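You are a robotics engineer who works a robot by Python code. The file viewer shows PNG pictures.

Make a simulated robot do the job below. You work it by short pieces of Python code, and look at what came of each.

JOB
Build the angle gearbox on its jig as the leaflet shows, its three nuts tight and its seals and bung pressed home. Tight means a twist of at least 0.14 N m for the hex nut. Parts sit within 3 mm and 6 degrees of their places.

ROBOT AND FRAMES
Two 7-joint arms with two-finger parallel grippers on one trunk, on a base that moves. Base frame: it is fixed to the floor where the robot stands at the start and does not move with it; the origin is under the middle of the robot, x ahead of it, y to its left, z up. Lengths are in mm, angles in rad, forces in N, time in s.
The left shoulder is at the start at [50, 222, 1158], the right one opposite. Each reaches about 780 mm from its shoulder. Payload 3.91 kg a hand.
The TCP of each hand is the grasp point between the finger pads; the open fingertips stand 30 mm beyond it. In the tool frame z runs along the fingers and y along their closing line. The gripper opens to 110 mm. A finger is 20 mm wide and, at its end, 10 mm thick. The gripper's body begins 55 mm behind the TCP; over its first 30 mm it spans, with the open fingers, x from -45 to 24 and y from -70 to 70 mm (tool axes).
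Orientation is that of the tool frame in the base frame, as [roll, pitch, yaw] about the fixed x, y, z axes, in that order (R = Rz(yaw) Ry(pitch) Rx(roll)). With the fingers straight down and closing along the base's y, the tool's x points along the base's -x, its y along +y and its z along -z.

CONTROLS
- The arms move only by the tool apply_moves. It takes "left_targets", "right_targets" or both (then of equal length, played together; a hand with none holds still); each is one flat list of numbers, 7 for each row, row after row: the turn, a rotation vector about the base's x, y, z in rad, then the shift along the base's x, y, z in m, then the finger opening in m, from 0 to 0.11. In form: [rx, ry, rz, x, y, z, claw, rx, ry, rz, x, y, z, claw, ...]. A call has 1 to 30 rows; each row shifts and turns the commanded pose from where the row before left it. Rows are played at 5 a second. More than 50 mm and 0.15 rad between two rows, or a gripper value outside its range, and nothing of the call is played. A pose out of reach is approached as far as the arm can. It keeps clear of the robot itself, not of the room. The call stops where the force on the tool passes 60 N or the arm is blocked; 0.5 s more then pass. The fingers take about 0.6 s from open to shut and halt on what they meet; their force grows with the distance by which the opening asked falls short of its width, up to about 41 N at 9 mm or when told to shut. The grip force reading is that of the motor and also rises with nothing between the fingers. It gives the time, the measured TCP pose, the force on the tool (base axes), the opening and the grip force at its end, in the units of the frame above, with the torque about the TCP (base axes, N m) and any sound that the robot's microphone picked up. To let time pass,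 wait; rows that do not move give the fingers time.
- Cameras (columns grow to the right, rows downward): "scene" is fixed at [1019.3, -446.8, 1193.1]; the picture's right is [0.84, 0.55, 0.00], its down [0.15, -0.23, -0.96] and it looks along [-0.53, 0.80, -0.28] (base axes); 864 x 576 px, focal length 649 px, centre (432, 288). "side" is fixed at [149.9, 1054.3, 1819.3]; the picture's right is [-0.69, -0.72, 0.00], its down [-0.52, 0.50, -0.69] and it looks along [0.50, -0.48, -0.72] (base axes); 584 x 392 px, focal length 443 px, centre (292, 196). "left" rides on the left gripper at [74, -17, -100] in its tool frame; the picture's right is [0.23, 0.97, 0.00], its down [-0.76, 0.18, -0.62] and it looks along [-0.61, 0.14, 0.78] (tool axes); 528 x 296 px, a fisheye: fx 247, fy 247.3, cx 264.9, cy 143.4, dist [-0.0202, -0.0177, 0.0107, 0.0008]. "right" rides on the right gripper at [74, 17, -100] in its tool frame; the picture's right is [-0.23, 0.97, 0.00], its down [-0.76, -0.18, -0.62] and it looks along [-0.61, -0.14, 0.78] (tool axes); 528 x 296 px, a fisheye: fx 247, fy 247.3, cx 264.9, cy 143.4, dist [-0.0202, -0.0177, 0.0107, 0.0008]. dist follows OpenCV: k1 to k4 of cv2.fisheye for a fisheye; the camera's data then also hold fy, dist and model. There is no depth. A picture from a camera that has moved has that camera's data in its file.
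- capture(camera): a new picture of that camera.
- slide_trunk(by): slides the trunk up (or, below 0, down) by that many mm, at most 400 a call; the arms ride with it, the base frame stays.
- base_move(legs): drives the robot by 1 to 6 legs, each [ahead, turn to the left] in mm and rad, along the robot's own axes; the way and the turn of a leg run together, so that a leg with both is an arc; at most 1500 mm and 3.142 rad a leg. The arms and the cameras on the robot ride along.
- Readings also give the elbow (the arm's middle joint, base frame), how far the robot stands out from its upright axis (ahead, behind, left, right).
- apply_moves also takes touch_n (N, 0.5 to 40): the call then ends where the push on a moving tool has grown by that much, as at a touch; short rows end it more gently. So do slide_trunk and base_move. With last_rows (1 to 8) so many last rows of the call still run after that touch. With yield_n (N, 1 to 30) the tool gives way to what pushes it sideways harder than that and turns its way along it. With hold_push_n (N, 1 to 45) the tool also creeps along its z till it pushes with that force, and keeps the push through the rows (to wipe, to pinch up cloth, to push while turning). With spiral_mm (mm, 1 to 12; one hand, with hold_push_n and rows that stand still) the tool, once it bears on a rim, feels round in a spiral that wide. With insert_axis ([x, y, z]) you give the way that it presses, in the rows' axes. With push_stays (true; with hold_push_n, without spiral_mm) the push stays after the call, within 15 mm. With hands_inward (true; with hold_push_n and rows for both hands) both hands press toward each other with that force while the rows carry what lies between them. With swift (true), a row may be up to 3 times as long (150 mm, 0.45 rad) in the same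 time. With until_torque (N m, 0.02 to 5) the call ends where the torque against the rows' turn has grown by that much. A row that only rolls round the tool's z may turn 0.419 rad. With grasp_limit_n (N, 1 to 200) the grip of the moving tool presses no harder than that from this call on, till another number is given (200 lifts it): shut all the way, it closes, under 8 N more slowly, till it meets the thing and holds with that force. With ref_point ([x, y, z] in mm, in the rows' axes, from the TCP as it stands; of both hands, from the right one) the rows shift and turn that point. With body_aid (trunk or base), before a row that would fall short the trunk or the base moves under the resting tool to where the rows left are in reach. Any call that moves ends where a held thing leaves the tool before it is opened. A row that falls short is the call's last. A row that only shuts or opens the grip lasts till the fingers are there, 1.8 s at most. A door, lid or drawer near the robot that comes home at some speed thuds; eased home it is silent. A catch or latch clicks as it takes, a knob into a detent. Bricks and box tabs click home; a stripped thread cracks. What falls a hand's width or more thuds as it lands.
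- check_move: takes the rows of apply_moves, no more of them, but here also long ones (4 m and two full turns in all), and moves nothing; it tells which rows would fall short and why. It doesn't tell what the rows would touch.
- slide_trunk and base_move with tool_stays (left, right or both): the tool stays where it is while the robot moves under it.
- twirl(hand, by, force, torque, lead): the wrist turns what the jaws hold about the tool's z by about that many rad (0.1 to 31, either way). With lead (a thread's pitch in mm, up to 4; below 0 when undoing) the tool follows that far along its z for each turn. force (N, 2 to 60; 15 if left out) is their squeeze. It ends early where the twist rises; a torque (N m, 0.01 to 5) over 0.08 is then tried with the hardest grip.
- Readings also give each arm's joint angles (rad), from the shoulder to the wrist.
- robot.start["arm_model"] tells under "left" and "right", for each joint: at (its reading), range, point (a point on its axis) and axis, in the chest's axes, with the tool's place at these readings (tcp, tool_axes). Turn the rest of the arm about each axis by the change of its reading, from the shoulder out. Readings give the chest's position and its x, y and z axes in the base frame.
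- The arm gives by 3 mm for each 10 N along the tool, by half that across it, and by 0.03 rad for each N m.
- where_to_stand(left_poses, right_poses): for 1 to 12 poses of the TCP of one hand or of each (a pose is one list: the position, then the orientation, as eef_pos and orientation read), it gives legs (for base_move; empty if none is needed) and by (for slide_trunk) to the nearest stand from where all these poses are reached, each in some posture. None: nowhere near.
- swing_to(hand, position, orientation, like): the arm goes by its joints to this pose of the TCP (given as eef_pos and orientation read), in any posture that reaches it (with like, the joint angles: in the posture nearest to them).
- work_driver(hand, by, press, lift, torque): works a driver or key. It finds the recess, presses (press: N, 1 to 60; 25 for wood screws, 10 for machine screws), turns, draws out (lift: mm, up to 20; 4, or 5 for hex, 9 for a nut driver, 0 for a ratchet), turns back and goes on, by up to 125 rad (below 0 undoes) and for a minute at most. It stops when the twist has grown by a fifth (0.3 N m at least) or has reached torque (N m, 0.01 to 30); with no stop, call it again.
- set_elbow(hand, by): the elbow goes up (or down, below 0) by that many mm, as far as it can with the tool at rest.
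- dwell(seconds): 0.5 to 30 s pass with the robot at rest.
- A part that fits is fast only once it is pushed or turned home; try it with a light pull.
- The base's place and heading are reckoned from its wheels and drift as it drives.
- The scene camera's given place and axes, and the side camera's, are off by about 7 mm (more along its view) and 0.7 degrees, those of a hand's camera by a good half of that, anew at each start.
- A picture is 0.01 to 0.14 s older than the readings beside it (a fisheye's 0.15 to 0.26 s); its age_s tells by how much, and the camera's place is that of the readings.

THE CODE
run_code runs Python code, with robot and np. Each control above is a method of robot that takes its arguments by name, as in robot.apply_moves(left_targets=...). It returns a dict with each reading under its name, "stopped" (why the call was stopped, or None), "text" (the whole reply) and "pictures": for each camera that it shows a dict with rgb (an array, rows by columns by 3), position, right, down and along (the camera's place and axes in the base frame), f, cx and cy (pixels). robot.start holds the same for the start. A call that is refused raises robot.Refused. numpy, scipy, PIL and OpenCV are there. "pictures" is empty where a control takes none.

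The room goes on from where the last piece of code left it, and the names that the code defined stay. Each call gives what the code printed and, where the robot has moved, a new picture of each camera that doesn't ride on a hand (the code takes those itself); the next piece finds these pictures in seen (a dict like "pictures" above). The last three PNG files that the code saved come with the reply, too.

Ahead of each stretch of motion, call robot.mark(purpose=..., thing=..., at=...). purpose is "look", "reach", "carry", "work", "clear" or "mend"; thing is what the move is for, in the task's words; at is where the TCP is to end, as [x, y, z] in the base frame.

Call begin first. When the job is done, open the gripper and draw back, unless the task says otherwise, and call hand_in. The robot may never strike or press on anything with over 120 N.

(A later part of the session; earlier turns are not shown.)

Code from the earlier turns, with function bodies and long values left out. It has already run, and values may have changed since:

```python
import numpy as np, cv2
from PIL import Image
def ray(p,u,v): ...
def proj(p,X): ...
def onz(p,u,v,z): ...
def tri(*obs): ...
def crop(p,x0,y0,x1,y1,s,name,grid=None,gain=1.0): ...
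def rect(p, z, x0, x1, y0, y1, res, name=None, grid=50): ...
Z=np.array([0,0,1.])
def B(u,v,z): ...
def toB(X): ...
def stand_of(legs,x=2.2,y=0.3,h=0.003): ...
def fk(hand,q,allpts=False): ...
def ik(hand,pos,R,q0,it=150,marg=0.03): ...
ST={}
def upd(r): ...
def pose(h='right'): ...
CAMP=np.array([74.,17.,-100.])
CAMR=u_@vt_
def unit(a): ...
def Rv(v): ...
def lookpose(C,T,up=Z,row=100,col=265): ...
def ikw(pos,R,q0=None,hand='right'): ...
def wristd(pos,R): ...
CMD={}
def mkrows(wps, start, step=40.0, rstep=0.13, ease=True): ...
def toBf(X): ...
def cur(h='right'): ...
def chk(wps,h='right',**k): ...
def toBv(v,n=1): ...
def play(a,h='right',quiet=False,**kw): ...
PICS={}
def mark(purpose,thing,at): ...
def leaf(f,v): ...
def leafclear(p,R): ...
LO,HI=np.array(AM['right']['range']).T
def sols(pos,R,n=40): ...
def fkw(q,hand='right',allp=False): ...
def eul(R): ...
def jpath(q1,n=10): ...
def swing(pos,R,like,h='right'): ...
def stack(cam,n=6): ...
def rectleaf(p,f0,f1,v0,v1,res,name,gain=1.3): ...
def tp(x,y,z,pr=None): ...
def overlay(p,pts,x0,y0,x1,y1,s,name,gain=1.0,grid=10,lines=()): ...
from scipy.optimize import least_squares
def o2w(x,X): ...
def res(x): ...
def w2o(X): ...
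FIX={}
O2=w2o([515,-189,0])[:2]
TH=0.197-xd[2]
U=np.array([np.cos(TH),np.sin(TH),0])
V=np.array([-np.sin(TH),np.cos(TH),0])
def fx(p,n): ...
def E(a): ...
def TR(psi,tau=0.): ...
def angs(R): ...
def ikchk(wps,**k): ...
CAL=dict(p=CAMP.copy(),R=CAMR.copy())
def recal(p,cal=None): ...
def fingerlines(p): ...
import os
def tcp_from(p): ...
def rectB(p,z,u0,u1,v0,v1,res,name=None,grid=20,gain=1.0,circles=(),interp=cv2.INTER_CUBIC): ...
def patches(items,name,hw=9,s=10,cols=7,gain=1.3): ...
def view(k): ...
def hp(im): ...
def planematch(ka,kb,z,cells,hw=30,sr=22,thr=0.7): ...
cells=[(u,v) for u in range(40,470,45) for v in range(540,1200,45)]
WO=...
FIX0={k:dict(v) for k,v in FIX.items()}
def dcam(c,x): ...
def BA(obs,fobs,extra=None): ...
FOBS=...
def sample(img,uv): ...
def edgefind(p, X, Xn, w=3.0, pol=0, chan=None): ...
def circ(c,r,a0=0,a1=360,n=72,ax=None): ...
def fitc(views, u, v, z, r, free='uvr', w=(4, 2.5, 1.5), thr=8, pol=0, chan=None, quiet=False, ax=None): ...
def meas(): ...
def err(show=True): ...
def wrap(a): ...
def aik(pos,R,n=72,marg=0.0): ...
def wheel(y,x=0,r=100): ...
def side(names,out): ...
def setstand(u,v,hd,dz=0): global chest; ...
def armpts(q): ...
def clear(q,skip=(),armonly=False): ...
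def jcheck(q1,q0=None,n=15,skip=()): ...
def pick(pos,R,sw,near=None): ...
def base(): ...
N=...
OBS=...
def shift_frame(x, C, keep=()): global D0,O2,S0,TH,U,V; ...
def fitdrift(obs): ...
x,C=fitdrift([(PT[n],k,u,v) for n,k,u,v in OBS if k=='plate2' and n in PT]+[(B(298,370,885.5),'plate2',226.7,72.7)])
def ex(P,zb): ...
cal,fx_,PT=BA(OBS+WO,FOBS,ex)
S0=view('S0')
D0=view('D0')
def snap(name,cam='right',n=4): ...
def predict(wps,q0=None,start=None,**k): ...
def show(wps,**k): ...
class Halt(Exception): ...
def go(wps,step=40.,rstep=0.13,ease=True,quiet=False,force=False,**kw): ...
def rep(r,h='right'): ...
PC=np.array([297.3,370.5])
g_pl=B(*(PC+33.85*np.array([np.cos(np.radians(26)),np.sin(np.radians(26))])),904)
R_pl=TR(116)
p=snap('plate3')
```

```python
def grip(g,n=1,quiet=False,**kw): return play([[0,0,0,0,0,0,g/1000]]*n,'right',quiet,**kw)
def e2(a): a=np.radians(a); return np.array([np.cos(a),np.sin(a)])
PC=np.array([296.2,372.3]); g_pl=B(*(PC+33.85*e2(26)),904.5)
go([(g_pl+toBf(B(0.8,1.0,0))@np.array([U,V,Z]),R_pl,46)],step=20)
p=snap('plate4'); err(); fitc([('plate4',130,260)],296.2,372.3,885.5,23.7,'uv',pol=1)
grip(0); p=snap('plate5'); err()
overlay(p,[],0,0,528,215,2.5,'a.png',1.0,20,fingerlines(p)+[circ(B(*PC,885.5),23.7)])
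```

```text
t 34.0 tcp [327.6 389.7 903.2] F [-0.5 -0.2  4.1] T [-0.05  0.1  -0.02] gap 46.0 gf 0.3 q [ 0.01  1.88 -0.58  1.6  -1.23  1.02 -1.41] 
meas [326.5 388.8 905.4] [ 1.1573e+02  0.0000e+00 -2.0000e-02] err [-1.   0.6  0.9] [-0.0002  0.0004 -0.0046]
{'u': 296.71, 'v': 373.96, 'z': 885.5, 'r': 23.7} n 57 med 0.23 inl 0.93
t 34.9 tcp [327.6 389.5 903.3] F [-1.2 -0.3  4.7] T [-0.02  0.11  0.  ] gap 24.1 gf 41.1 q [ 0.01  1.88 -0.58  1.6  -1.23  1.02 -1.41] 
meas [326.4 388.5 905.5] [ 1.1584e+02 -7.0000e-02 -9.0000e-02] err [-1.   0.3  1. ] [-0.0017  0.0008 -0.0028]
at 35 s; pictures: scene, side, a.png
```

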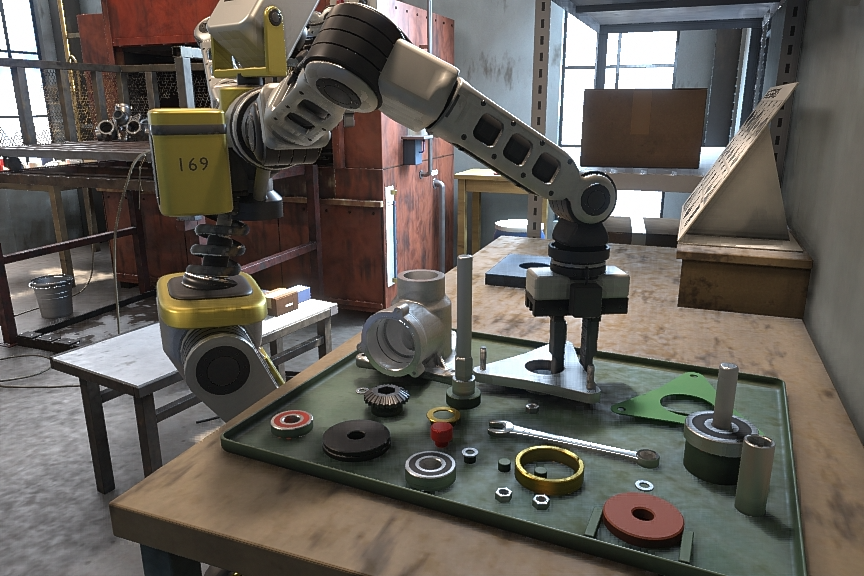

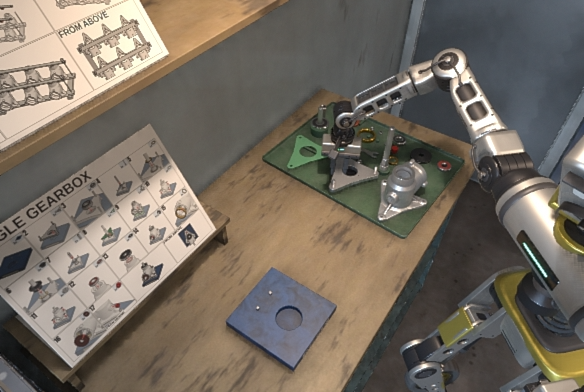

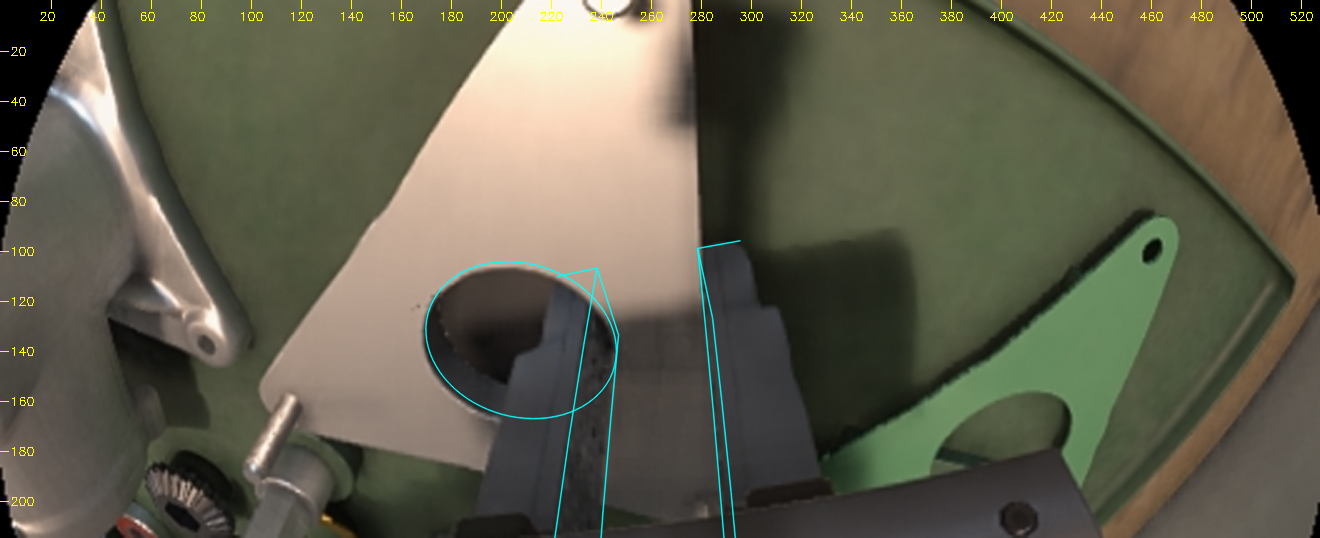

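```python
print('fk',toB(fkw(ST['right_joint angles'])[0]))
print(fitc([('plate4',130,260),'plate3','plate2'],296.2,372.3,885.5,23.7,'uvzr',pol=1))
JC=np.array([168.5,881.])
t,R,g=cur(); Rj=TR(116-87); hov=B(*(JC+33.85*e2(26-87)),960)
mark('carry','cover plate',hov-47*Z)
go([(t+45*Z,R),(t+75*Z+60*V,TR(105)),(hov+15*Z-80*V,TR(40)),(hov,Rj)],step=35)
p=snap('pj1'); err(); print('fk',toB(fkw(ST['right_joint angles'])[0]))
def jiglines(): return [[PT[k] for k in('J1','J2','J3','J4','J1')]]
def dense(L,n=12): L=np.array(L); return np.concatenate([np.linspace(L[i],L[i+1],n) for i in range(len(L)-1)])
overlay(p,[PT['P1'],PT['P2']],0,0,528,215,2.5,'a.png',1.2,20,[dense(jiglines()[0]),circ(B(*JC,941),23.7),circ(B(*JC,881.9),31.5)])
```

```text
fk [328.3 388.9 904.4]
{'u': 296.01, 'v': 370.14, 'z': 881.14, 'r': 24.39} n 195 med 0.34 inl 0.85
[296.00623166 370.13613939 881.14009143  24.38537513]
rows 16 worst 64.3 arm clear (78, 'plate') qend [-1.12  2.54  0.95  1.63 -1.21  1.12  1.11] margin [0.03 0.03 1.62 0.65 1.65 0.81 1.57] maxwd 488 elbow z 1254
Traceback (most recent call last):
  File "code31", line 7, in <module>
    go([(t+45*Z,R),(t+75*Z+60*V,TR(105)),(hov+15*Z-80*V,TR(40)),(hov,Rj)],step=35)
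    ~~^^^^^^^^^^^^^^^^^^^^^^^^^^^^^^^^^^^^^^^^^^^^^^^^^^^^^^^^^^^^^^^^^^^^^^^^^^^^
  File "code29", line 15, in go
    show(wps,step=step,rstep=rstep,ease=ease); raise Halt('path not safe')
                                               ^^^^^^^^^^^^^^^^^^^^^^^^^^^
Halt: path not safe
at 35 s; pictures: none, as the robot has not moved
```

```python
wps=[(t+45*Z,R),(t+75*Z+60*V,TR(105)),(hov+15*Z-80*V,TR(40)),(hov,Rj)]
a,pp=mkrows(wps,cur(),35); print(robot.check_move(right_targets=[float(x) for x in a.ravel()])['text'])
S=aik(t,R,72); S=S[(S[:,5]>0)&(S[:,2]<0.3)&(S[:,7]<-50)&(S[:,7]>-110)]
print(toB(ST['right_elbow']))
for s in S:
    print(round(s[7]),s[:7].round(2),round(s[10]),end=' -> '); show(wps,q0=s[:7],step=35)
```

```text
every row is in reach
[ 111.2  260.9 1238. ]
-105 [ 2.67  1.9  -2.56  1.6  -1.86  1.66 -1.39] 1075 -> rows 16 worst 0.1 arm clear (16, 'shaft') qend [ 1.97  0.33 -2.29  1.31 -1.01  1.15  1.  ] margin [0.27 0.68 0.03 0.65 1.02 0.21 1.61] maxwd 488 elbow z 1080
-100 [ 2.55  1.85 -2.51  1.6  -1.8   1.6  -1.38] 1092 -> rows 16 worst 0.2 arm clear (22, 'shaft') qend [ 1.97  0.33 -2.29  1.31 -1.01  1.15  1.  ] margin [0.36 0.72 0.03 0.65 1.07 0.26 1.63] maxwd 488 elbow z 1094
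-95 [ 2.39  1.8  -2.42  1.6  -1.74  1.53 -1.36] 1108 -> rows 16 worst 0.1 arm clear (29, 'shaft') qend [ 1.94  0.35 -2.24  1.31 -1.06  1.18  1.02] margin [0.52 0.75 0.12 0.65 1.12 0.31 1.64] maxwd 488 elbow z 1109
-90 [ 2.18  1.75 -2.27  1.6  -1.68  1.47 -1.36] 1125 -> rows 16 worst 0.1 arm clear (37, 'shaft') qend [ 1.87  0.39 -2.1   1.31 -1.19  1.26  1.06] margin [0.72 0.8  0.34 0.65 1.18 0.35 1.65] maxwd 488 elbow z 1124
-85 [ 1.86  1.72 -2.03  1.6  -1.62  1.41 -1.35] 1142 -> rows 16 worst 0.0 arm clear (45, 'shaft') qend [ 1.74  0.45 -1.87  1.31 -1.36  1.39  1.1 ] margin [1.02 0.83 0.59 0.65 1.24 0.38 1.65] maxwd 488 elbow z 1142
-80 [ 1.44  1.7  -1.66  1.6  -1.56  1.34 -1.35] 1159 -> rows 16 worst 0.0 arm clear (54, 'shaft') qend [ 1.53  0.47 -1.53  1.31 -1.61  1.58  1.11] margin [1.42 0.84 0.95 0.65 1.25 0.39 1.65] maxwd 488 elbow z 1147
-75 [ 0.98  1.71 -1.27  1.6  -1.5   1.28 -1.35] 1176 -> rows 16 worst 0.0 arm clear (49, 'shaft') qend [ 1.3   0.42 -1.16  1.31 -1.89  1.79  1.07] margin [1.66 0.83 1.34 0.65 0.97 0.17 1.65] maxwd 488 elbow z 1092
-70 [ 0.61  1.74 -0.97  1.6  -1.44  1.22 -1.36] 1192 -> rows 16 worst 0.1 arm clear (26, 'hous') qend [ 1.19  0.37 -0.96  1.31 -2.06  1.9   1.02] margin [1.77 0.77 1.61 0.65 0.81 0.03 1.64] maxwd 488 elbow z 1058
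-65 [ 0.35  1.78 -0.78  1.6  -1.37  1.15 -1.37] 1207 -> rows 16 worst 0.2 arm clear (19, 'shaft') qend [ 1.2   0.37 -0.96  1.31 -2.05  1.9   1.03] margin [1.47 0.72 1.6  0.65 0.81 0.03 1.62] maxwd 488 elbow z 1058
-60 [ 0.17  1.82 -0.66  1.6  -1.31  1.09 -1.39] 1222 -> rows 16 worst 64.3 arm clear (78, 'plate') qend [-1.12  2.54  0.95  1.63 -1.21  1.12  1.11] margin [0.03 0.03 1.62 0.65 1.51 0.63 1.6 ] maxwd 488 elbow z 1222
-55 [ 0.04  1.87 -0.6   1.6  -1.24  1.03 -1.41] 1237 -> rows 16 worst 64.3 arm clear (78, 'plate') qend [-1.12  2.54  0.95  1.63 -1.21  1.12  1.11] margin [0.03 0.03 1.62 0.65 1.65 0.8  1.58] maxwd 488 elbow z 1251
at 35 s; pictures: scene, side
```

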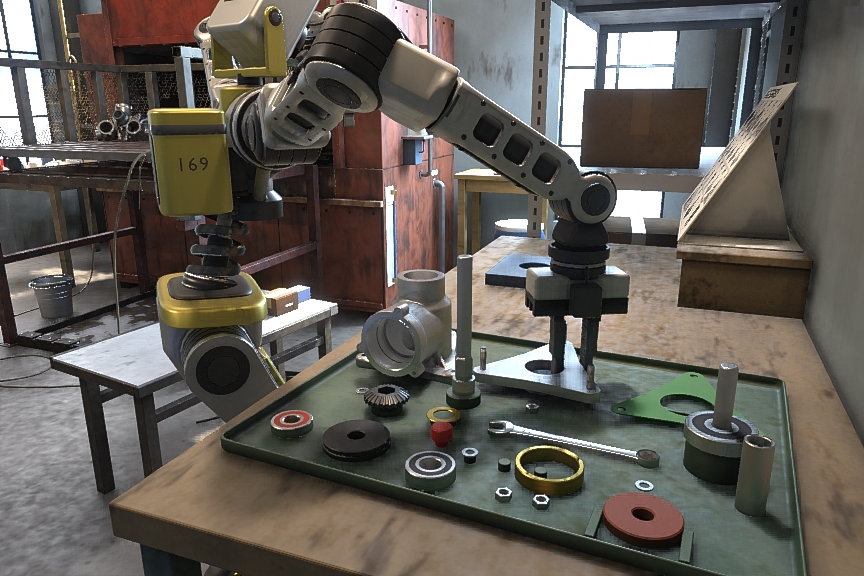

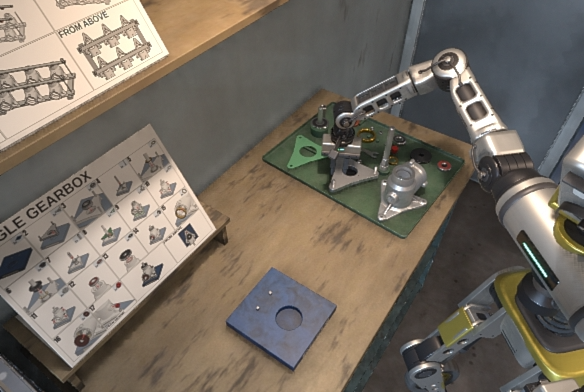

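```python
def elbow_for(J1):
    p_,R_,_=cur(); S=aik(p_,R_,360); q=np.array(ST['right_joint angles'])
    S=S[(np.sign(S[:,5])==np.sign(q[5]))&(S[:,2]<0.3)&(np.sign(S[:,1]-1.571)==np.sign(q[1]-1.571))&(S[:,7]<20)&(S[:,7]>-125)]
    s=S[np.abs(S[:,0]-J1).argmin()]; return s
def setel(J1):
    s=elbow_for(J1); by=float(s[10]-ST['right_elbow'][2]); print('elbow by',round(by),s[:7].round(2),clear(s[:7],armonly=True))
    r=upd(robot.set_elbow(hand='right',by=by)); rep(r); print('elbow',toB(ST['right_elbow']))
mark('carry','cover plate',hov-47*Z)
go([(t+50*Z,R)],step=25); setel(1.5)
wps=[(t+75*Z+70*V,TR(103)),(hov+15*Z-80*V,TR(40)),(hov,Rj)]
q_,_=show(wps,step=35)
```

```text
t 35.8 tcp [329.5 390.9 953.7] F [-0.1 -0.3 -5. ] T [ 0.1  -0.15  0.01] gap 24.1 gf 41.1 q [ 0.09  1.98 -0.58  1.62 -1.14  1.1  -1.44] 
elbow by -107 [ 1.53  1.73 -1.58  1.63 -1.57  1.53 -1.35] (66, 'shaft')
t 38.5 tcp [330.1 389.3 954.2] F [-0.6 -0.4 -3.7] T [ 0.07 -0.16  0.01] gap 24.1 gf 41.2 q [ 1.23  1.72 -1.31  1.61 -1.52  1.49 -1.35] 
elbow [  96.   226.9 1166.2]
rows 15 worst 0.0 arm clear (55, 'shaft') qend [ 1.4   0.45 -1.29  1.32 -1.78  1.73  1.1 ] margin [1.57 0.85 1.27 0.66 1.09 0.24 1.76] maxwd 488 elbow z 1109
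at 39 s; pictures: scene, side
```

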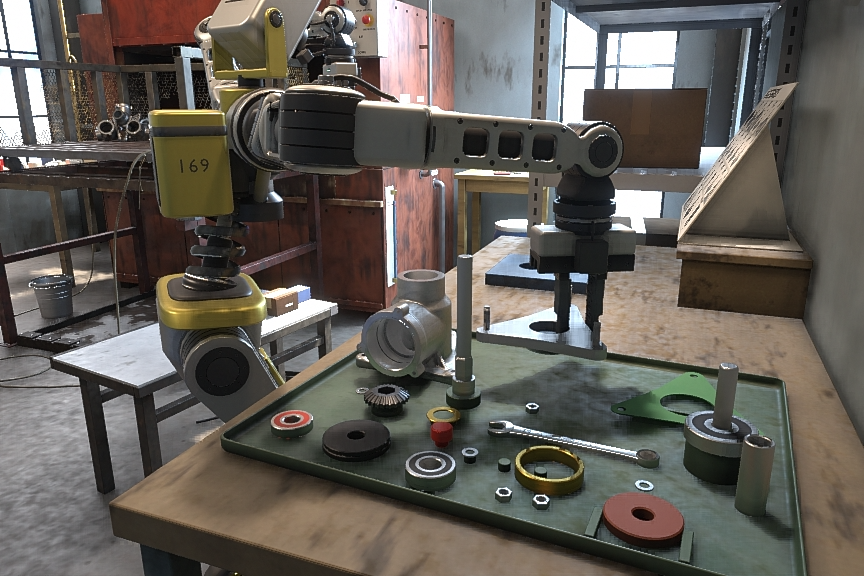

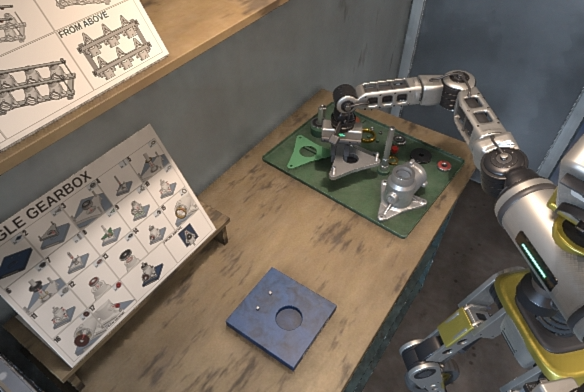

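```python
CMD.pop('right',None)
go(wps,step=35)
p=snap('pj1'); err(); print('fk',toB(fkw(ST['right_joint angles'])[0]))
def jiglines(): return dense([PT[k] for k in('J1','J2','J3','J4','J1')])
def dense(L,n=12): L=np.array(L); return np.concatenate([np.linspace(L[i],L[i+1],n) for i in range(len(L)-1)])
overlay(p,[PT['P1'],PT['P2']],0,0,528,215,2.5,'a.png',1.2,20,[jiglines(),circ(B(*JC,941),23.7),circ(B(*JC,881.9),31.5)])
```

```text
t 41.9 tcp [181.7 848.8 957.3] F [ 0.9 -0.1 -4.5] T [-0.17 -0.08  0.02] gap 24.2 gf 41.1 q [ 1.4   0.45 -1.31  1.33 -1.77  1.71  1.11] 
meas [180.6 849.8 956.5] [28.86 -0.17  0.21] err [-4.3 -1.6 -3.5] [-0.0047  0.0008 -0.0024]
fk [182.5 850.3 958.5]
at 42 s; pictures: scene, side, a.png
```

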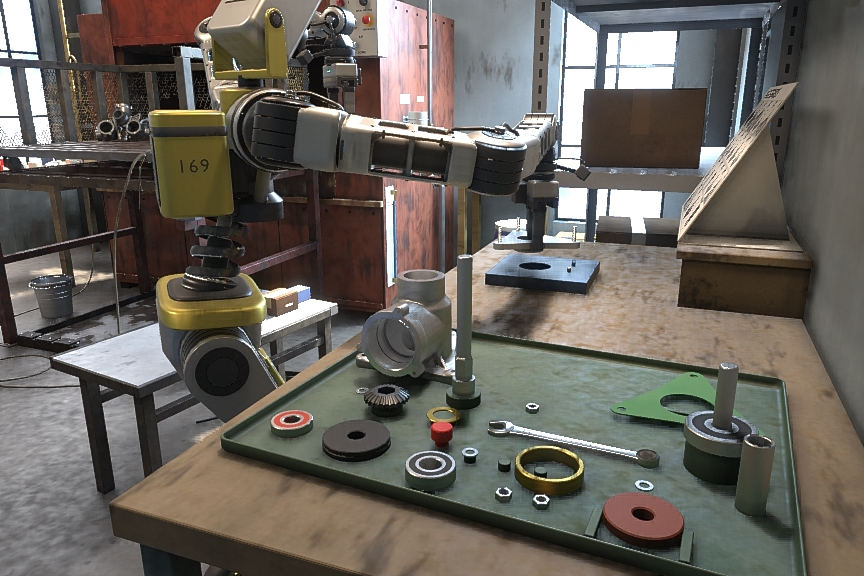

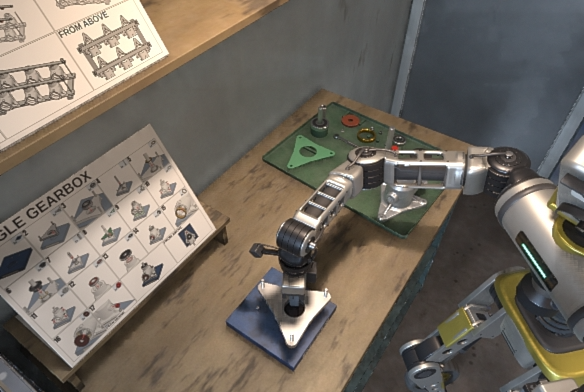

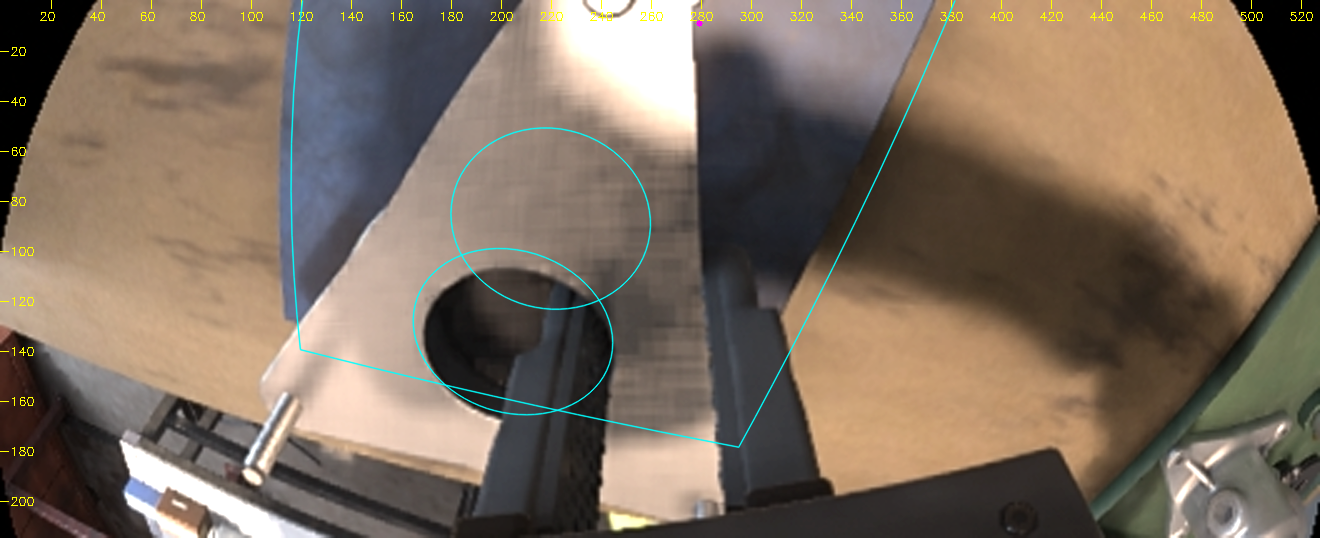

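```python
from scipy.sparse import lil_matrix
def BA(obs,fobs,extra=None,new=(),sp=.5,sr=.002):
    names=sorted(set(o[0] for o in obs)); names=[n for n in names if sum(o[0]==n for o in obs)>1]; obs=[o for o in obs if o[0] in names]
    ks=sorted(set(o[1] for o in obs)); hk=[k for k in ks if 'tcp' in PICS[k]]; C=np.r_[ST['robot x, y, heading'][:2],0]
    X0=[]
    for n in names:
        oo=[o for o in obs if o[0]==n]
        X0.append(onz(view(oo[0][1]),oo[0][2],oo[0][3],856) if n[0]=='w' and n[1]!='a' else tri(*[(view(o[1]),o[2],o[3]) for o in oo])[0])
    X0=np.array(X0); isw=np.array([n[0]=='w' and n[1]!='a' for n in names]); nh=len(hk)
    byk={k:([names.index(o[0]) for o in obs if o[1]==k],np.array([o[2:4] for o in obs if o[1]==k])) for k in ks}
    def unpack(x):
        cal=dict(p=CAMP+x[:3],R=Rv(x[3:6])@CAMR); fx_={'scene':dcam(FIX0['scene'],x[6:12]),'side':dcam(FIX0['side'],x[12:18])}
        return cal,fx_,x[18],x[22:22+6*nh].reshape(-1,6),X0+x[22+6*nh:].reshape(-1,3)
    def res(x,parts=False):
        cal,fx_,zb,dp,X=unpack(x); r={}; Xn=(X-C)@Rv([0,0,x[21]]).T+C+np.array([x[19],x[20],0])
        for k in ks:
            if k in hk:
                t,R=PICS[k]['tcp']; d=dp[hk.index(k)]; p=dict(PICS[k]); p['tcp']=(t+d[:3],Rv(d[3:])@R); p=recal(p,cal)
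            else: p=fx_['scene' if PICS[k]['rgb'].shape[0]==576 else 'side']
            idx,uv=byk[k]; r[k]=((proj(p,(Xn if k in new else X)[idx])-uv)/np.where(isw[idx],0.6,0.4)[:,None]).ravel()
        p=dict(PICS['tray1b']); p['tcp']=(np.zeros(3),np.eye(3)); p=recal(p,cal)
        r['fing']=((proj(p,[f[0] for f in fobs])-np.array([f[1:] for f in fobs]))/0.7).ravel()
        r['plane']=(X[isw,2]-856-zb)/0.1
        r['prior']=np.r_[x[:3]/4,x[3:6]/0.007,x[6:9]/12,x[9:12]/0.015,x[12:15]/12,x[15:18]/0.015,x[19:22]/[50,50,.1],(dp/[sp,sp,sp,sr,sr,sr]).ravel()]
        if extra: r['extra']=extra(dict(zip(names,X)),zb)
        return r if parts else np.concatenate(list(r.values()))
    n=22+6*nh+3*len(names); sc=np.ones(n); sc[3:6]=sc[9:12]=sc[15:18]=0.003; sc[21]=0.003
    for i in range(nh): sc[22+6*i+3:22+6*i+6]=0.003
    s=least_squares(res,np.zeros(n),x_scale=sc,loss='soft_l1',f_scale=1.5,max_nfev=25)
    cal,fx_,zb,dp,X=unpack(s.x); r=res(s.x,True); cov=np.linalg.inv(s.jac.T@s.jac); sd=np.sqrt(np.diag(cov))
    np.set_printoptions(suppress=True,linewidth=200)
    print({k:round(float(np.sqrt(np.mean(v**2))),2) for k,v in r.items()}); print('cam',s.x[:6].round(4),'sd',sd[:6].round(4),'zb',round(856+zb,2),sd[18].round(2),'drift',s.x[19:22].round(4),sd[19:22].round(4)); print('fing',(r['fing']*.7).round(1))
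    for k,d in zip(hk,dp): print(' ',k,toBv(d[:3]),toBv(d[3:],4),end=';')
    print()
    return cal,fx_,{n:x for n,x,w in zip(names,X,isw) if not w},s.x[19:22],C
o1=planematch('pj1','jig2',856,cells,thr=0.6)+planematch('pj1','jig1',856,cells,thr=0.6)+planematch('pj1','D0',856,cells,thr=0.6); print(len(o1)//2)
N=[('J4','pj1',113.2,127.5),('gA','plate3',433.3,70.3),('hB','plate3',106,102.3),('sB','plate3',123.3,140.8),('sC','plate3',282.3,180.3),('rb','plate3',66.3,188.5),('gA','plate4',460,99.3),('hB','plate4',81.7,137),('sB','plate4',101,186.7),('hA','pj1',467.5,186),('hB','pj1',511.5,171.5),('hA','plate1',395.8,176.1),('hA','D0',381,215.8),('hA','tray1b',386.5,136)]
patches([(a+k[:6],PICS[k],(u,v)) for a,k,u,v in N],'a.png')
```

```text
5
at 42 s; pictures: a.png
```

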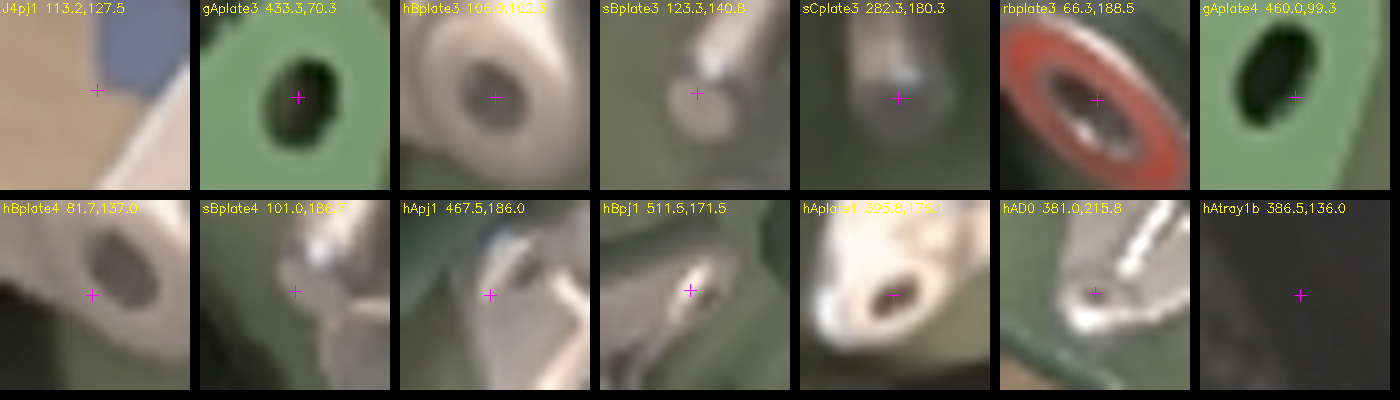

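```python
OBS+=[('J4','pj1',113.3,127.3),('gA','plate3',433.6,71.0),('hB','plate3',105.9,102.3),('sB','plate3',123.7,142.3),('sC','plate3',282.5,181.0),('rb','plate3',65.6,189.4),('gA','plate4',458.0,97.3),('hB','plate4',84.9,134.5),('hB','pj1',513,172)]
WO+=o1
NEW=['plate2','plate3','plate4','plate5','pj1']
cal,fx_,PT,x,C=BA(OBS+WO,FOBS,ex,NEW); CAL.update(cal); FIX.update(fx_); shift_frame(x,C,keep=NEW)
print(base(),{k:toB(v).tolist() for k,v in PT.items()})
def fitrect(k,segs,x0,w=(4,2,1.5),thr=10):
    # segs in the jig's own frame; fit u,v,yaw
    p=view(k); x=np.array(x0,float)
    def model(x,sg,off=0):
        c,s=np.cos(x[2]),np.sin(x[2]); a=np.linspace(sg[0],sg[1],30)+off*np.array(sg[2])
        return np.array([B(x[0]+c*i-s*j,x[1]+s*i+c*j,sg[3]) for i,j in a])
    for ww in w:
        Es=[edgefind(p,model(x,sg),model(x,sg,1),ww) for sg in segs]
        res=lambda y:np.concatenate([((proj(p,model(y,sg))-e)*n).sum(1)[st>thr] for sg,(e,n,st) in zip(segs,Es)])
        s=least_squares(res,x,loss='cauchy',f_scale=0.4,x_scale=[1,1,.01]); x=s.x
    print(k,x.round(4),len(res(x)),np.median(np.abs(res(x))).round(2)); return x
Jb=np.array([toBf(PT[k]) for k in('J1','J2','J3','J4')]); zj=Jb[0,2]
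for vs in(['jig1'],['jig2']): fitc(vs,168,881,zj,31.5,'uvr')
print(Jb.mean(0))
p=view('pj1'); t,R=p['tcp']; print(toB(t),angs(R))
for z in(t[2]-21,t[2]-20,t[2]-19): pb=fitc([('pj1',-20,175)],*toBf(t+R@np.array([0,-33.85,0]))[:2],z,23.7,'uvr'); print('   in tool',(R.T@(B(*pb[:3])-t)).round(1))
overlay(p,[PT['P1'],PT['P2']],0,0,528,215,2.5,'a.png',1.2,20,[jiglines(),circ(B(*pb[:3]),pb[3])])
```

```text
{'D0': 0.52, 'S0': 0.86, 'jig1': 1.11, 'jig2': 0.35, 'pj1': 1.61, 'plate2': 0.57, 'plate3': 0.38, 'plate4': 0.68, 'tray1b': 0.39, 'fing': 0.86, 'plane': 0.03, 'prior': 1.23, 'extra': 0.1}
cam [ 4.0373  1.4411  4.0219 -0.0041 -0.0023 -0.0142] sd [0.5082 0.4478 0.5897 0.0018 0.0023 0.0025] zb 854.95 1.04 drift [ 1.8461 11.9246 -0.0168] [0.8835 1.5874 0.0023]
fing [ 0.1 -0.6  0.1 -0.1 -0.3  1.  -0.4  1.1]
  jig1 [ 0.6  0.4 -0.2] [ 0.0022 -0.002  -0.0006];  jig2 [-0.6  0.3 -0.5] [ 0.0019 -0.0038  0.0051];  pj1 [ 0.2 -0.6  2. ] [-0.0022  0.      0.0092];  plate2 [-0.7  0.1 -0.6] [-0.0002 -0.0007 -0.006 ];  plate3 [ 0.3  0.2 -0.5] [-0.0001  0.0001  0.0016];  plate4 [0.1 0.3 1.1] [ 0.0006 -0.0012 -0.0017];  tray1b [-0.1 -0.9  0.2] [0.     0.0014 0.0005];
(array([-294.6,  565.6]), np.float64(45.7)) {'J1': [283.3, 972.6, 880.5], 'J2': [284.4, 790.0, 880.5], 'J3': [91.6, 790.3, 880.5], 'J4': [91.1, 973.1, 880.5], 'P1': [240.6, 856.7, 889.2], 'P2': [240.2, 906.6, 889.2], 'bu': [231.2, 188.9, 879.9], 'gA': [468.1, 443.0, 869.2], 'gB': [395.0, 317.8, 869.2], 'gC': [523.9, 310.0, 869.2], 'hB': [188.6, 338.1, 871.5], 'ht': [128.9, 384.3, 979.2], 'pc': [297.1, 368.6, 884.7], 'rb': [70.3, 163.0, 870.0], 'sA': [302.1, 459.0, 912.8], 'sB': [229.1, 333.4, 912.8], 'sC': [357.8, 326.0, 912.7], 'sh': [220.2, 288.9, 1034.8], 'wa3': [429.1, 186.3, 860.2]}
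{'u': 167.18, 'v': 880.5, 'z': 880.47, 'r': 32.04} n 65 med 0.22 inl 0.85
{'u': 168.74, 'v': 881.19, 'z': 880.47, 'r': 31.63} n 67 med 0.3 inl 0.81
[187.59630235 881.49822447 880.48076155]
[172.2 846.2 956.5] (np.float64(29.82), np.float64(-0.17), np.float64(0.21))
{'u': 151.29, 'v': 875.23, 'z': 935.46, 'r': 24.13} n 72 med 0.14 inl 1.0
   in tool [ -3.6 -35.6  20.9]
{'u': 152.13, 'v': 875.18, 'z': 936.46, 'r': 23.93} n 72 med 0.14 inl 1.0
   in tool [ -2.9 -35.2  19.9]
{'u': 152.97, 'v': 875.12, 'z': 937.46, 'r': 23.73} n 72 med 0.15 inl 1.0
   in tool [ -2.2 -34.7  18.9]
at 42 s; pictures: a.png
```

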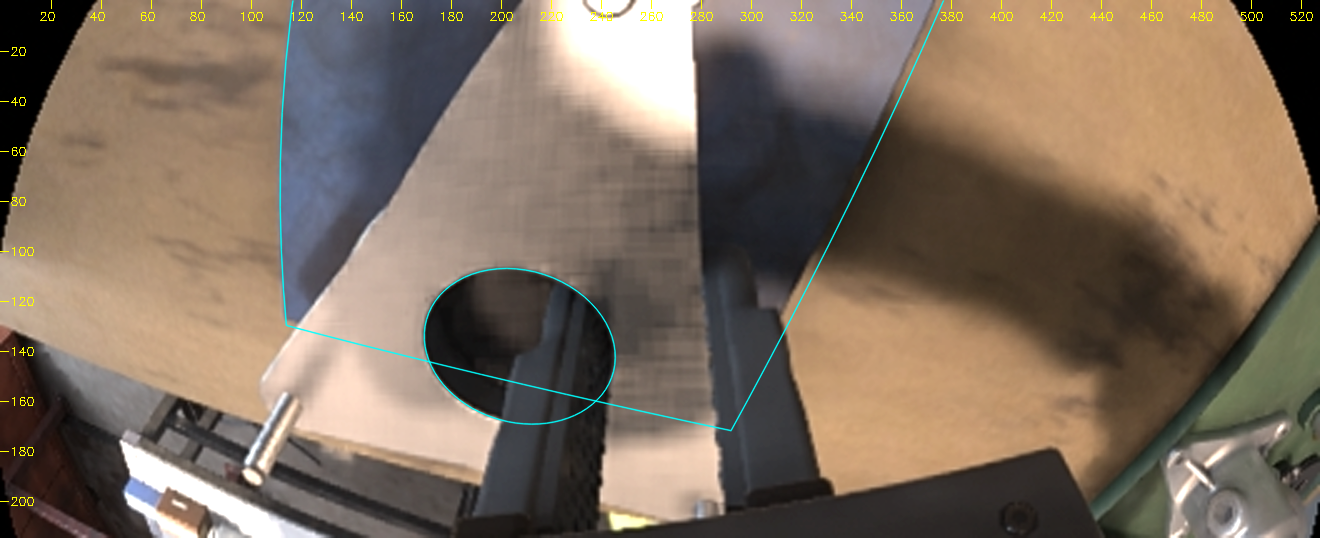

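```python
CMD.pop('right',None)
def fitrect(k,segs,x0,w=(4,2,1.5),thr=10):
    # segs in the part's own frame; fit u,v,yaw,z
    p=view(k); x=np.array(x0,float)
    def model(x,sg,off=0):
        c,s=np.cos(x[2]),np.sin(x[2]); a=np.linspace(sg[0],sg[1],sg[3])+off*np.array(sg[2])
        return np.array([B(x[0]+c*i-s*j,x[1]+s*i+c*j,x[3]) for i,j in a])
    for ww in w:
        Es=[edgefind(p,model(x,sg),model(x,sg,1),ww) for sg in segs]
        res=lambda y:np.concatenate([((proj(p,model(y,sg))-e)*n).sum(1)[st>thr] for sg,(e,n,st) in zip(segs,Es)]+[[(y[3]-x0[3])/10]])
        s=least_squares(res,x,loss='cauchy',f_scale=0.4,x_scale=[1,1,.01,1]); x=s.x
    print(k,x.round(4),len(res(x)),np.median(np.abs(res(x))).round(2)); return x
hl,hw=96.25,91.35
xj=fitrect('pj1',[((-94,hw),(45,hw),(0,1),30),((-20,-hw),(85,-hw),(0,-1),30),((-hl,89.5),(-hl,87),(-1,0),5)],[187.6,881.5,0,880.5])
x2=fitrect('jig2',[((-94,hw),(45,hw),(0,1),30),((-90,-hw),(90,-hw),(0,-1),30),((-hl,85),(-hl,-85),(-1,0),30),((hl,85),(hl,-85),(1,0),30)],[187.6,881.5,0,880.5])
pk=fitc(['jig2'],168,881,x2[3],31.5,'uvr'); print('pocket rel',pk[:2]-x2[:2])
x1=fitrect('jig1',[((-20,hw),(90,hw),(0,1),30),((-20,-hw),(60,-hw),(0,-1),30),((-hl,0),(-hl,-60),(-1,0),30),((hl,85),(hl,-35),(1,0),30)],[187.6,881.5,0,880.5])
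pk=fitc(['jig1'],168,881,x1[3],31.5,'uvr'); print('pocket rel',pk[:2]-x1[:2],[ (toBf(onz(view('jig1'),u,v,x1[3]+8.7))[:2]-x1[:2]).round(1) for u,v in((208.1,74.4),(259.6,46.1))])
p=view('pj1'); zt=pb[2]
sBt=toBf(onz(p,100.8,189.5,zt+28)); sAb=toBf(onz(p,242,-1,zt)); print(sBt,np.degrees(np.arctan2(*(sBt-pb[:3])[1::-1])),np.linalg.norm((sBt-pb[:3])[:2]))
rectB(p,zt,90,260,790,960,0.25,'a.png',circles=[(pb[0],pb[1],pb[3])],gain=1.2)
```

```text
pj1 [187.1253 883.4046  -0.0037 877.421 ] 48 0.11
jig2 [188.8508 880.5254  -0.0012 882.8327] 119 0.15
{'u': 169.62, 'v': 879.45, 'z': 882.83, 'r': 31.29} n 67 med 0.3 inl 0.81
pocket rel [-19.23174431  -1.07448204]
jig1 [186.8799 880.9377  -0.003  881.1336] 109 0.23
{'u': 167.29, 'v': 880.41, 'z': 881.13, 'r': 31.96} n 65 med 0.2 inl 0.85
pocket rel [-19.58648167  -0.52735349] [array([52.5, 24.9]), array([ 52.8, -24.9])]
[113.31624072 940.22575112 965.46072006] 121.34116461548308 76.22870924496273
at 42 s; pictures: a.png
```

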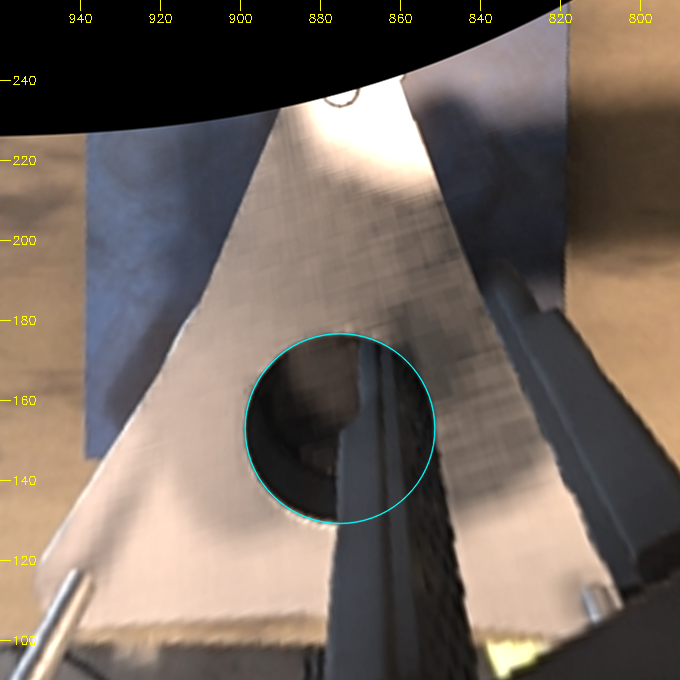

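```python
def D(du=0,dv=0,dz=0): return du*U+dv*V+dz*Z
t,R,g=cur(); c0=t+R@np.array([-2.2,-34.7,0]); Rz=Rv([0,0,np.radians(-0.5)]); t1=c0+D(15.0,7.8,0)+Rz@(t-c0); R1=Rz@R
mark('carry','cover plate',t1-47*Z)
go([(t1-10*Z,R1),(t1-24*Z,R1)],step=15)
r=go([(t1-52*Z,R1)],step=4,ease=False,touch_n=5)
p=snap('pj2'); print('z sunk',t1[2]-p['tcp'][0][2],t1[2]-pose()[0][2]); overlay(p,[PT['P1'],PT['P2']],0,0,528,215,2.5,'a.png',1.2,20,[jiglines()])
```

```text
t 42.9 tcp [187.4 851.6 936. ] F [-0.4  0.3 -4.7] T [-0.16 -0.08  0.03] gap 24.1 gf 40.7 q [ 1.37  0.44 -1.32  1.24 -1.79  1.66  1.05] 
t 44.4 tcp [187.7 854.9 924.7] F [ 0.7 -0.8 -3.1] T [-0.15 -0.04  0.  ] gap 24.5 gf 40.8 q [ 1.35  0.43 -1.33  1.24 -1.81  1.64  1.05] stopped in row 5 (right hand): the force on the tool changed by as much as was asked; the commanded pose now lies on the row's line, as far along as the tool got
z sunk 31.99459079225744 32.59999999999991
at 44 s; pictures: scene, side, a.png
```

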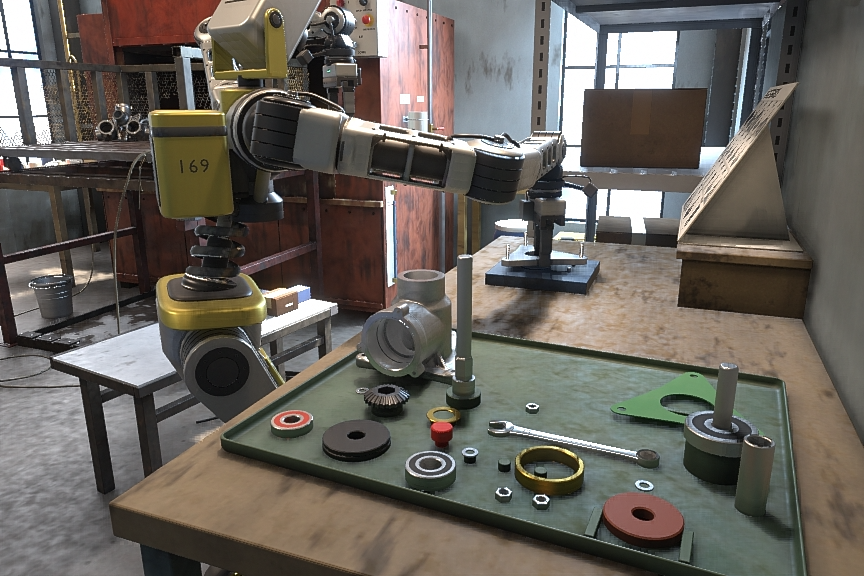

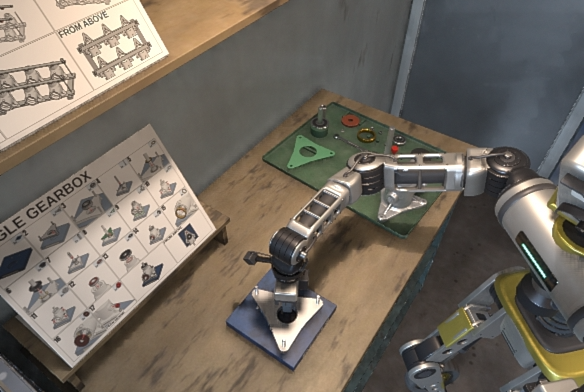

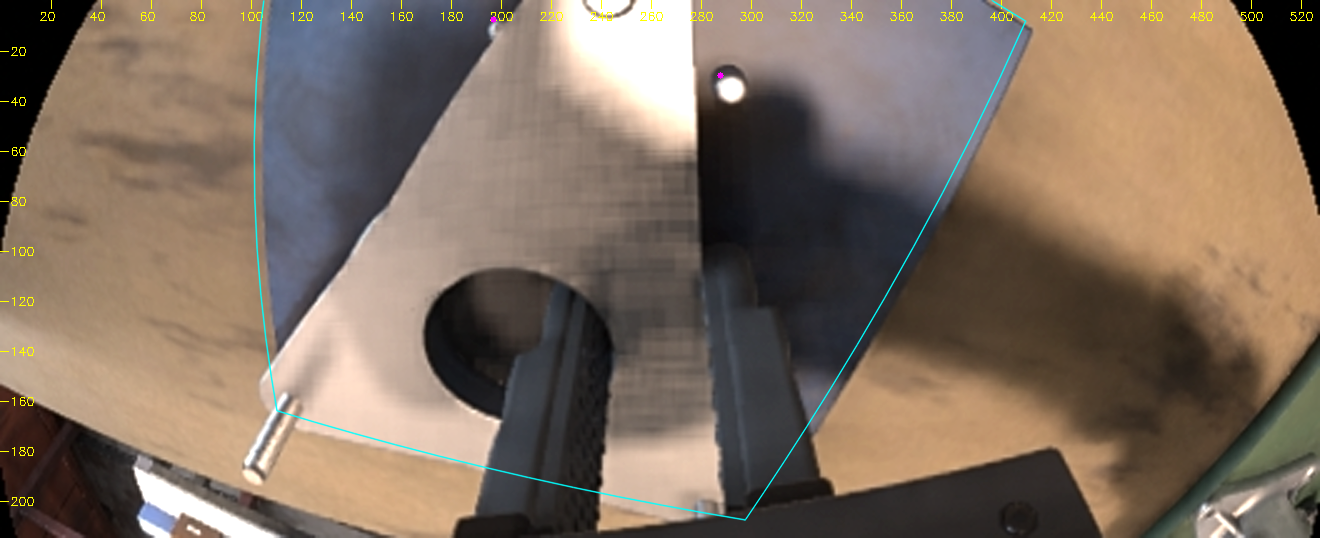

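```python
xj=fitrect('pj2',[((-70,hw),(45,hw),(0,1),30),((-40,-hw),(92,-hw),(0,-1),30),((hl,-89),(hl,-80),(1,0),10)],[185.5,879.5,0,880.5])
p=view('pj2'); t,R=p['tcp']; pb=fitc([('pj2',-20,175)],*toBf(t+R@np.array([-2.2,-34.7,18.9])),23.7,'uvr')
print('pin',toB(onz(p,291.7,34.7,xj[3]+8.7)),'pocket',xj[:2]+[-19.4,-0.4],'need',xj[:2]+[-19.4,-0.4]-pb[:2],toB(t),angs(R))
```

```text
pj2 [185.9302 877.8051   0.0143 881.1151] 64 0.13
{'u': 167.71, 'v': 883.56, 'z': 906.51, 'r': 23.77} n 72 med 0.17 inl 0.99
pin [238.7 853.7 889.8] pocket [166.53024037 877.405103  ] need [-1.18148905 -6.15783892] [186.9 854.4 925.3] (np.float64(29.64), np.float64(0.2), np.float64(-0.19))
at 44 s; pictures: none, as the robot has not moved
```

```python
def planeoff(ka,kb,z,cells,**k):
    o=planematch(ka,kb,z,cells,**k)
    for a,b in zip(o[::2],o[1::2]):
        A=toBf(onz(view(ka),a[2],a[3],z)); Bq=toBf(onz(view(kb),b[2],b[3],z)); print(A[:2].round(),(Bq-A)[:2].round(1),end='; ')
    print()
planeoff('pj1','pj2',855.5,cells,hw=22,thr=0.7); planeoff('jig2','pj2',855.5,cells,hw=22,thr=0.7); planeoff('jig2','pj1',855.5,cells,hw=22,thr=0.7)
Sn=snap('s_now','scene'); Dn=snap('d_now','side')
crop(S0,478,245,608,300,5,'a.png'); crop(Sn,478,245,608,300,5,'b.png'); crop(D0,215,260,345,380,4,'c.png',gain=1.3); crop(Dn,215,260,345,380,4,'d.png',gain=1.3)
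Image.fromarray(np.vstack([np.array(Image.open(n)) for n in('a.png','b.png')])).save('a.png'); os.remove('b.png'); side(['a.png','c.png','d.png'],'e.png')
print(ST['robot x, y, heading'],ST['chest position'],ST['chest axes'])
```

```text
[  40. 1080.] [-7.7 -5.4]; [  40. 1125.] [-7.8 -5.3]; [  85. 1035.] [-6.1 -5. ]; [  85. 1080.] [-6.6 -4.5]; [ 130. 1035.] [-5.4 -4.2]; [ 130. 1080.] [-6.2 -3.3]; [ 130. 1125.] [-6.7 -6.9]; [175. 675.] [ 2.8 19.3]; [175. 720.] [  3.  -10.6]; [ 175. 1035.] [-4.9 -3.4]; [ 175. 1080.] [-5.6 -4.5]; [220. 675.] [ 0.3 18.1]; [220. 720.] [ 3.6 -7.8]; [265. 585.] [  5.7 -11.4]; 
[ 175. 1035.] [-4.2 -4.8]; 
[ 175. 1035.] [ 0.4 -1.3]; 
[123.5, 320.1, 0.966] [124.4, 320.8, 1156.2] [[0.5717, 0.8204, -0.0002], [-0.8204, 0.5717, 0.0001], [0.0002, 0.0001, 1.0]]
at 44 s; pictures: e.png
```

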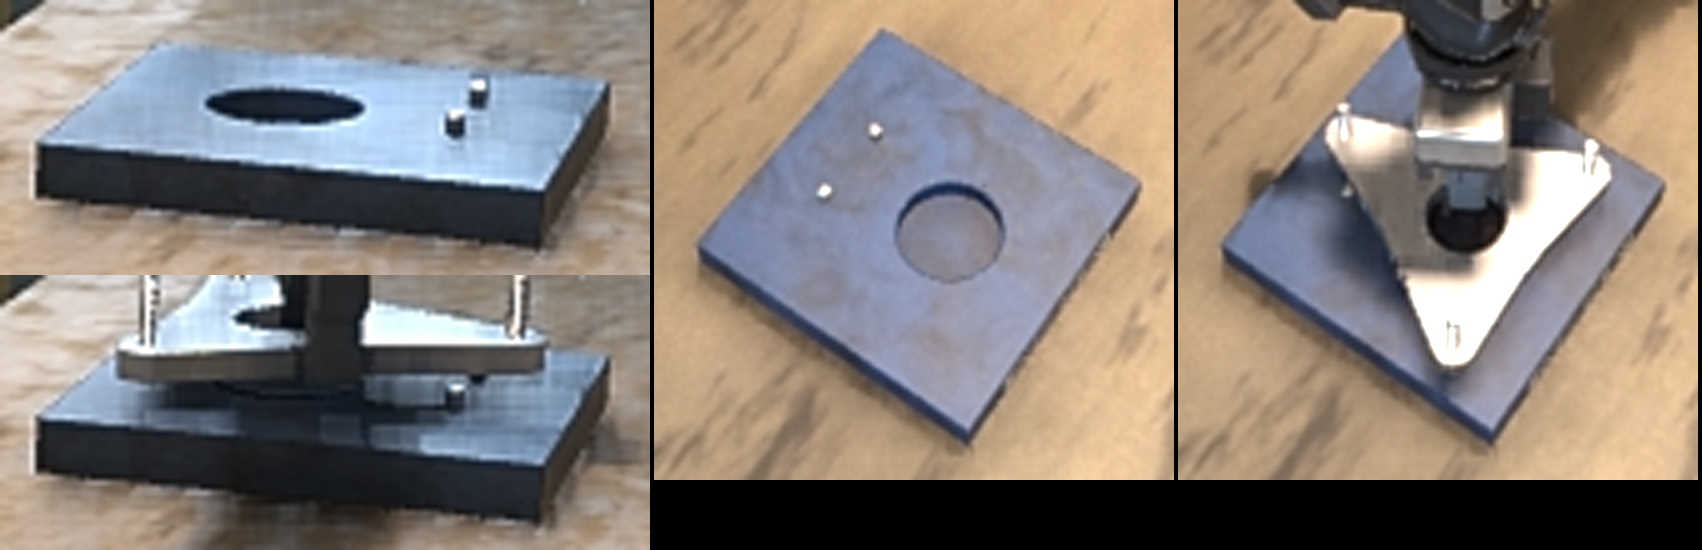

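```python
t,R,g=cur(); t1=t+D(-1.2,-6.0,0)
go([(t+1.5*Z,R),(t1+1.5*Z,R)],step=4,ease=False,quiet=True)
r=go([(t1-17*Z,R)],step=4,ease=False,touch_n=6)
p=snap('pj3'); print(p.get('age_s'),toB(p['tcp'][0])); overlay(p,[PT['P1'],PT['P2']],0,0,528,215,2.5,'a.png',1.2,20,[jiglines()])
```

```text
t 46.9 tcp [185.8 848.5 915.6] F [ 0.2  1.4 -4. ] T [-0.13 -0.08  0.04] gap 24.5 gf 40.5 q [ 1.33  0.45 -1.34  1.26 -1.81  1.62  1.06] stopped in row 5 (right hand): the force on the tool changed by as much as was asked; the commanded pose now lies on the row's line, as far along as the tool got
0.243 [185.2 847.7 915.8]
at 47 s; pictures: scene, side, a.png
```

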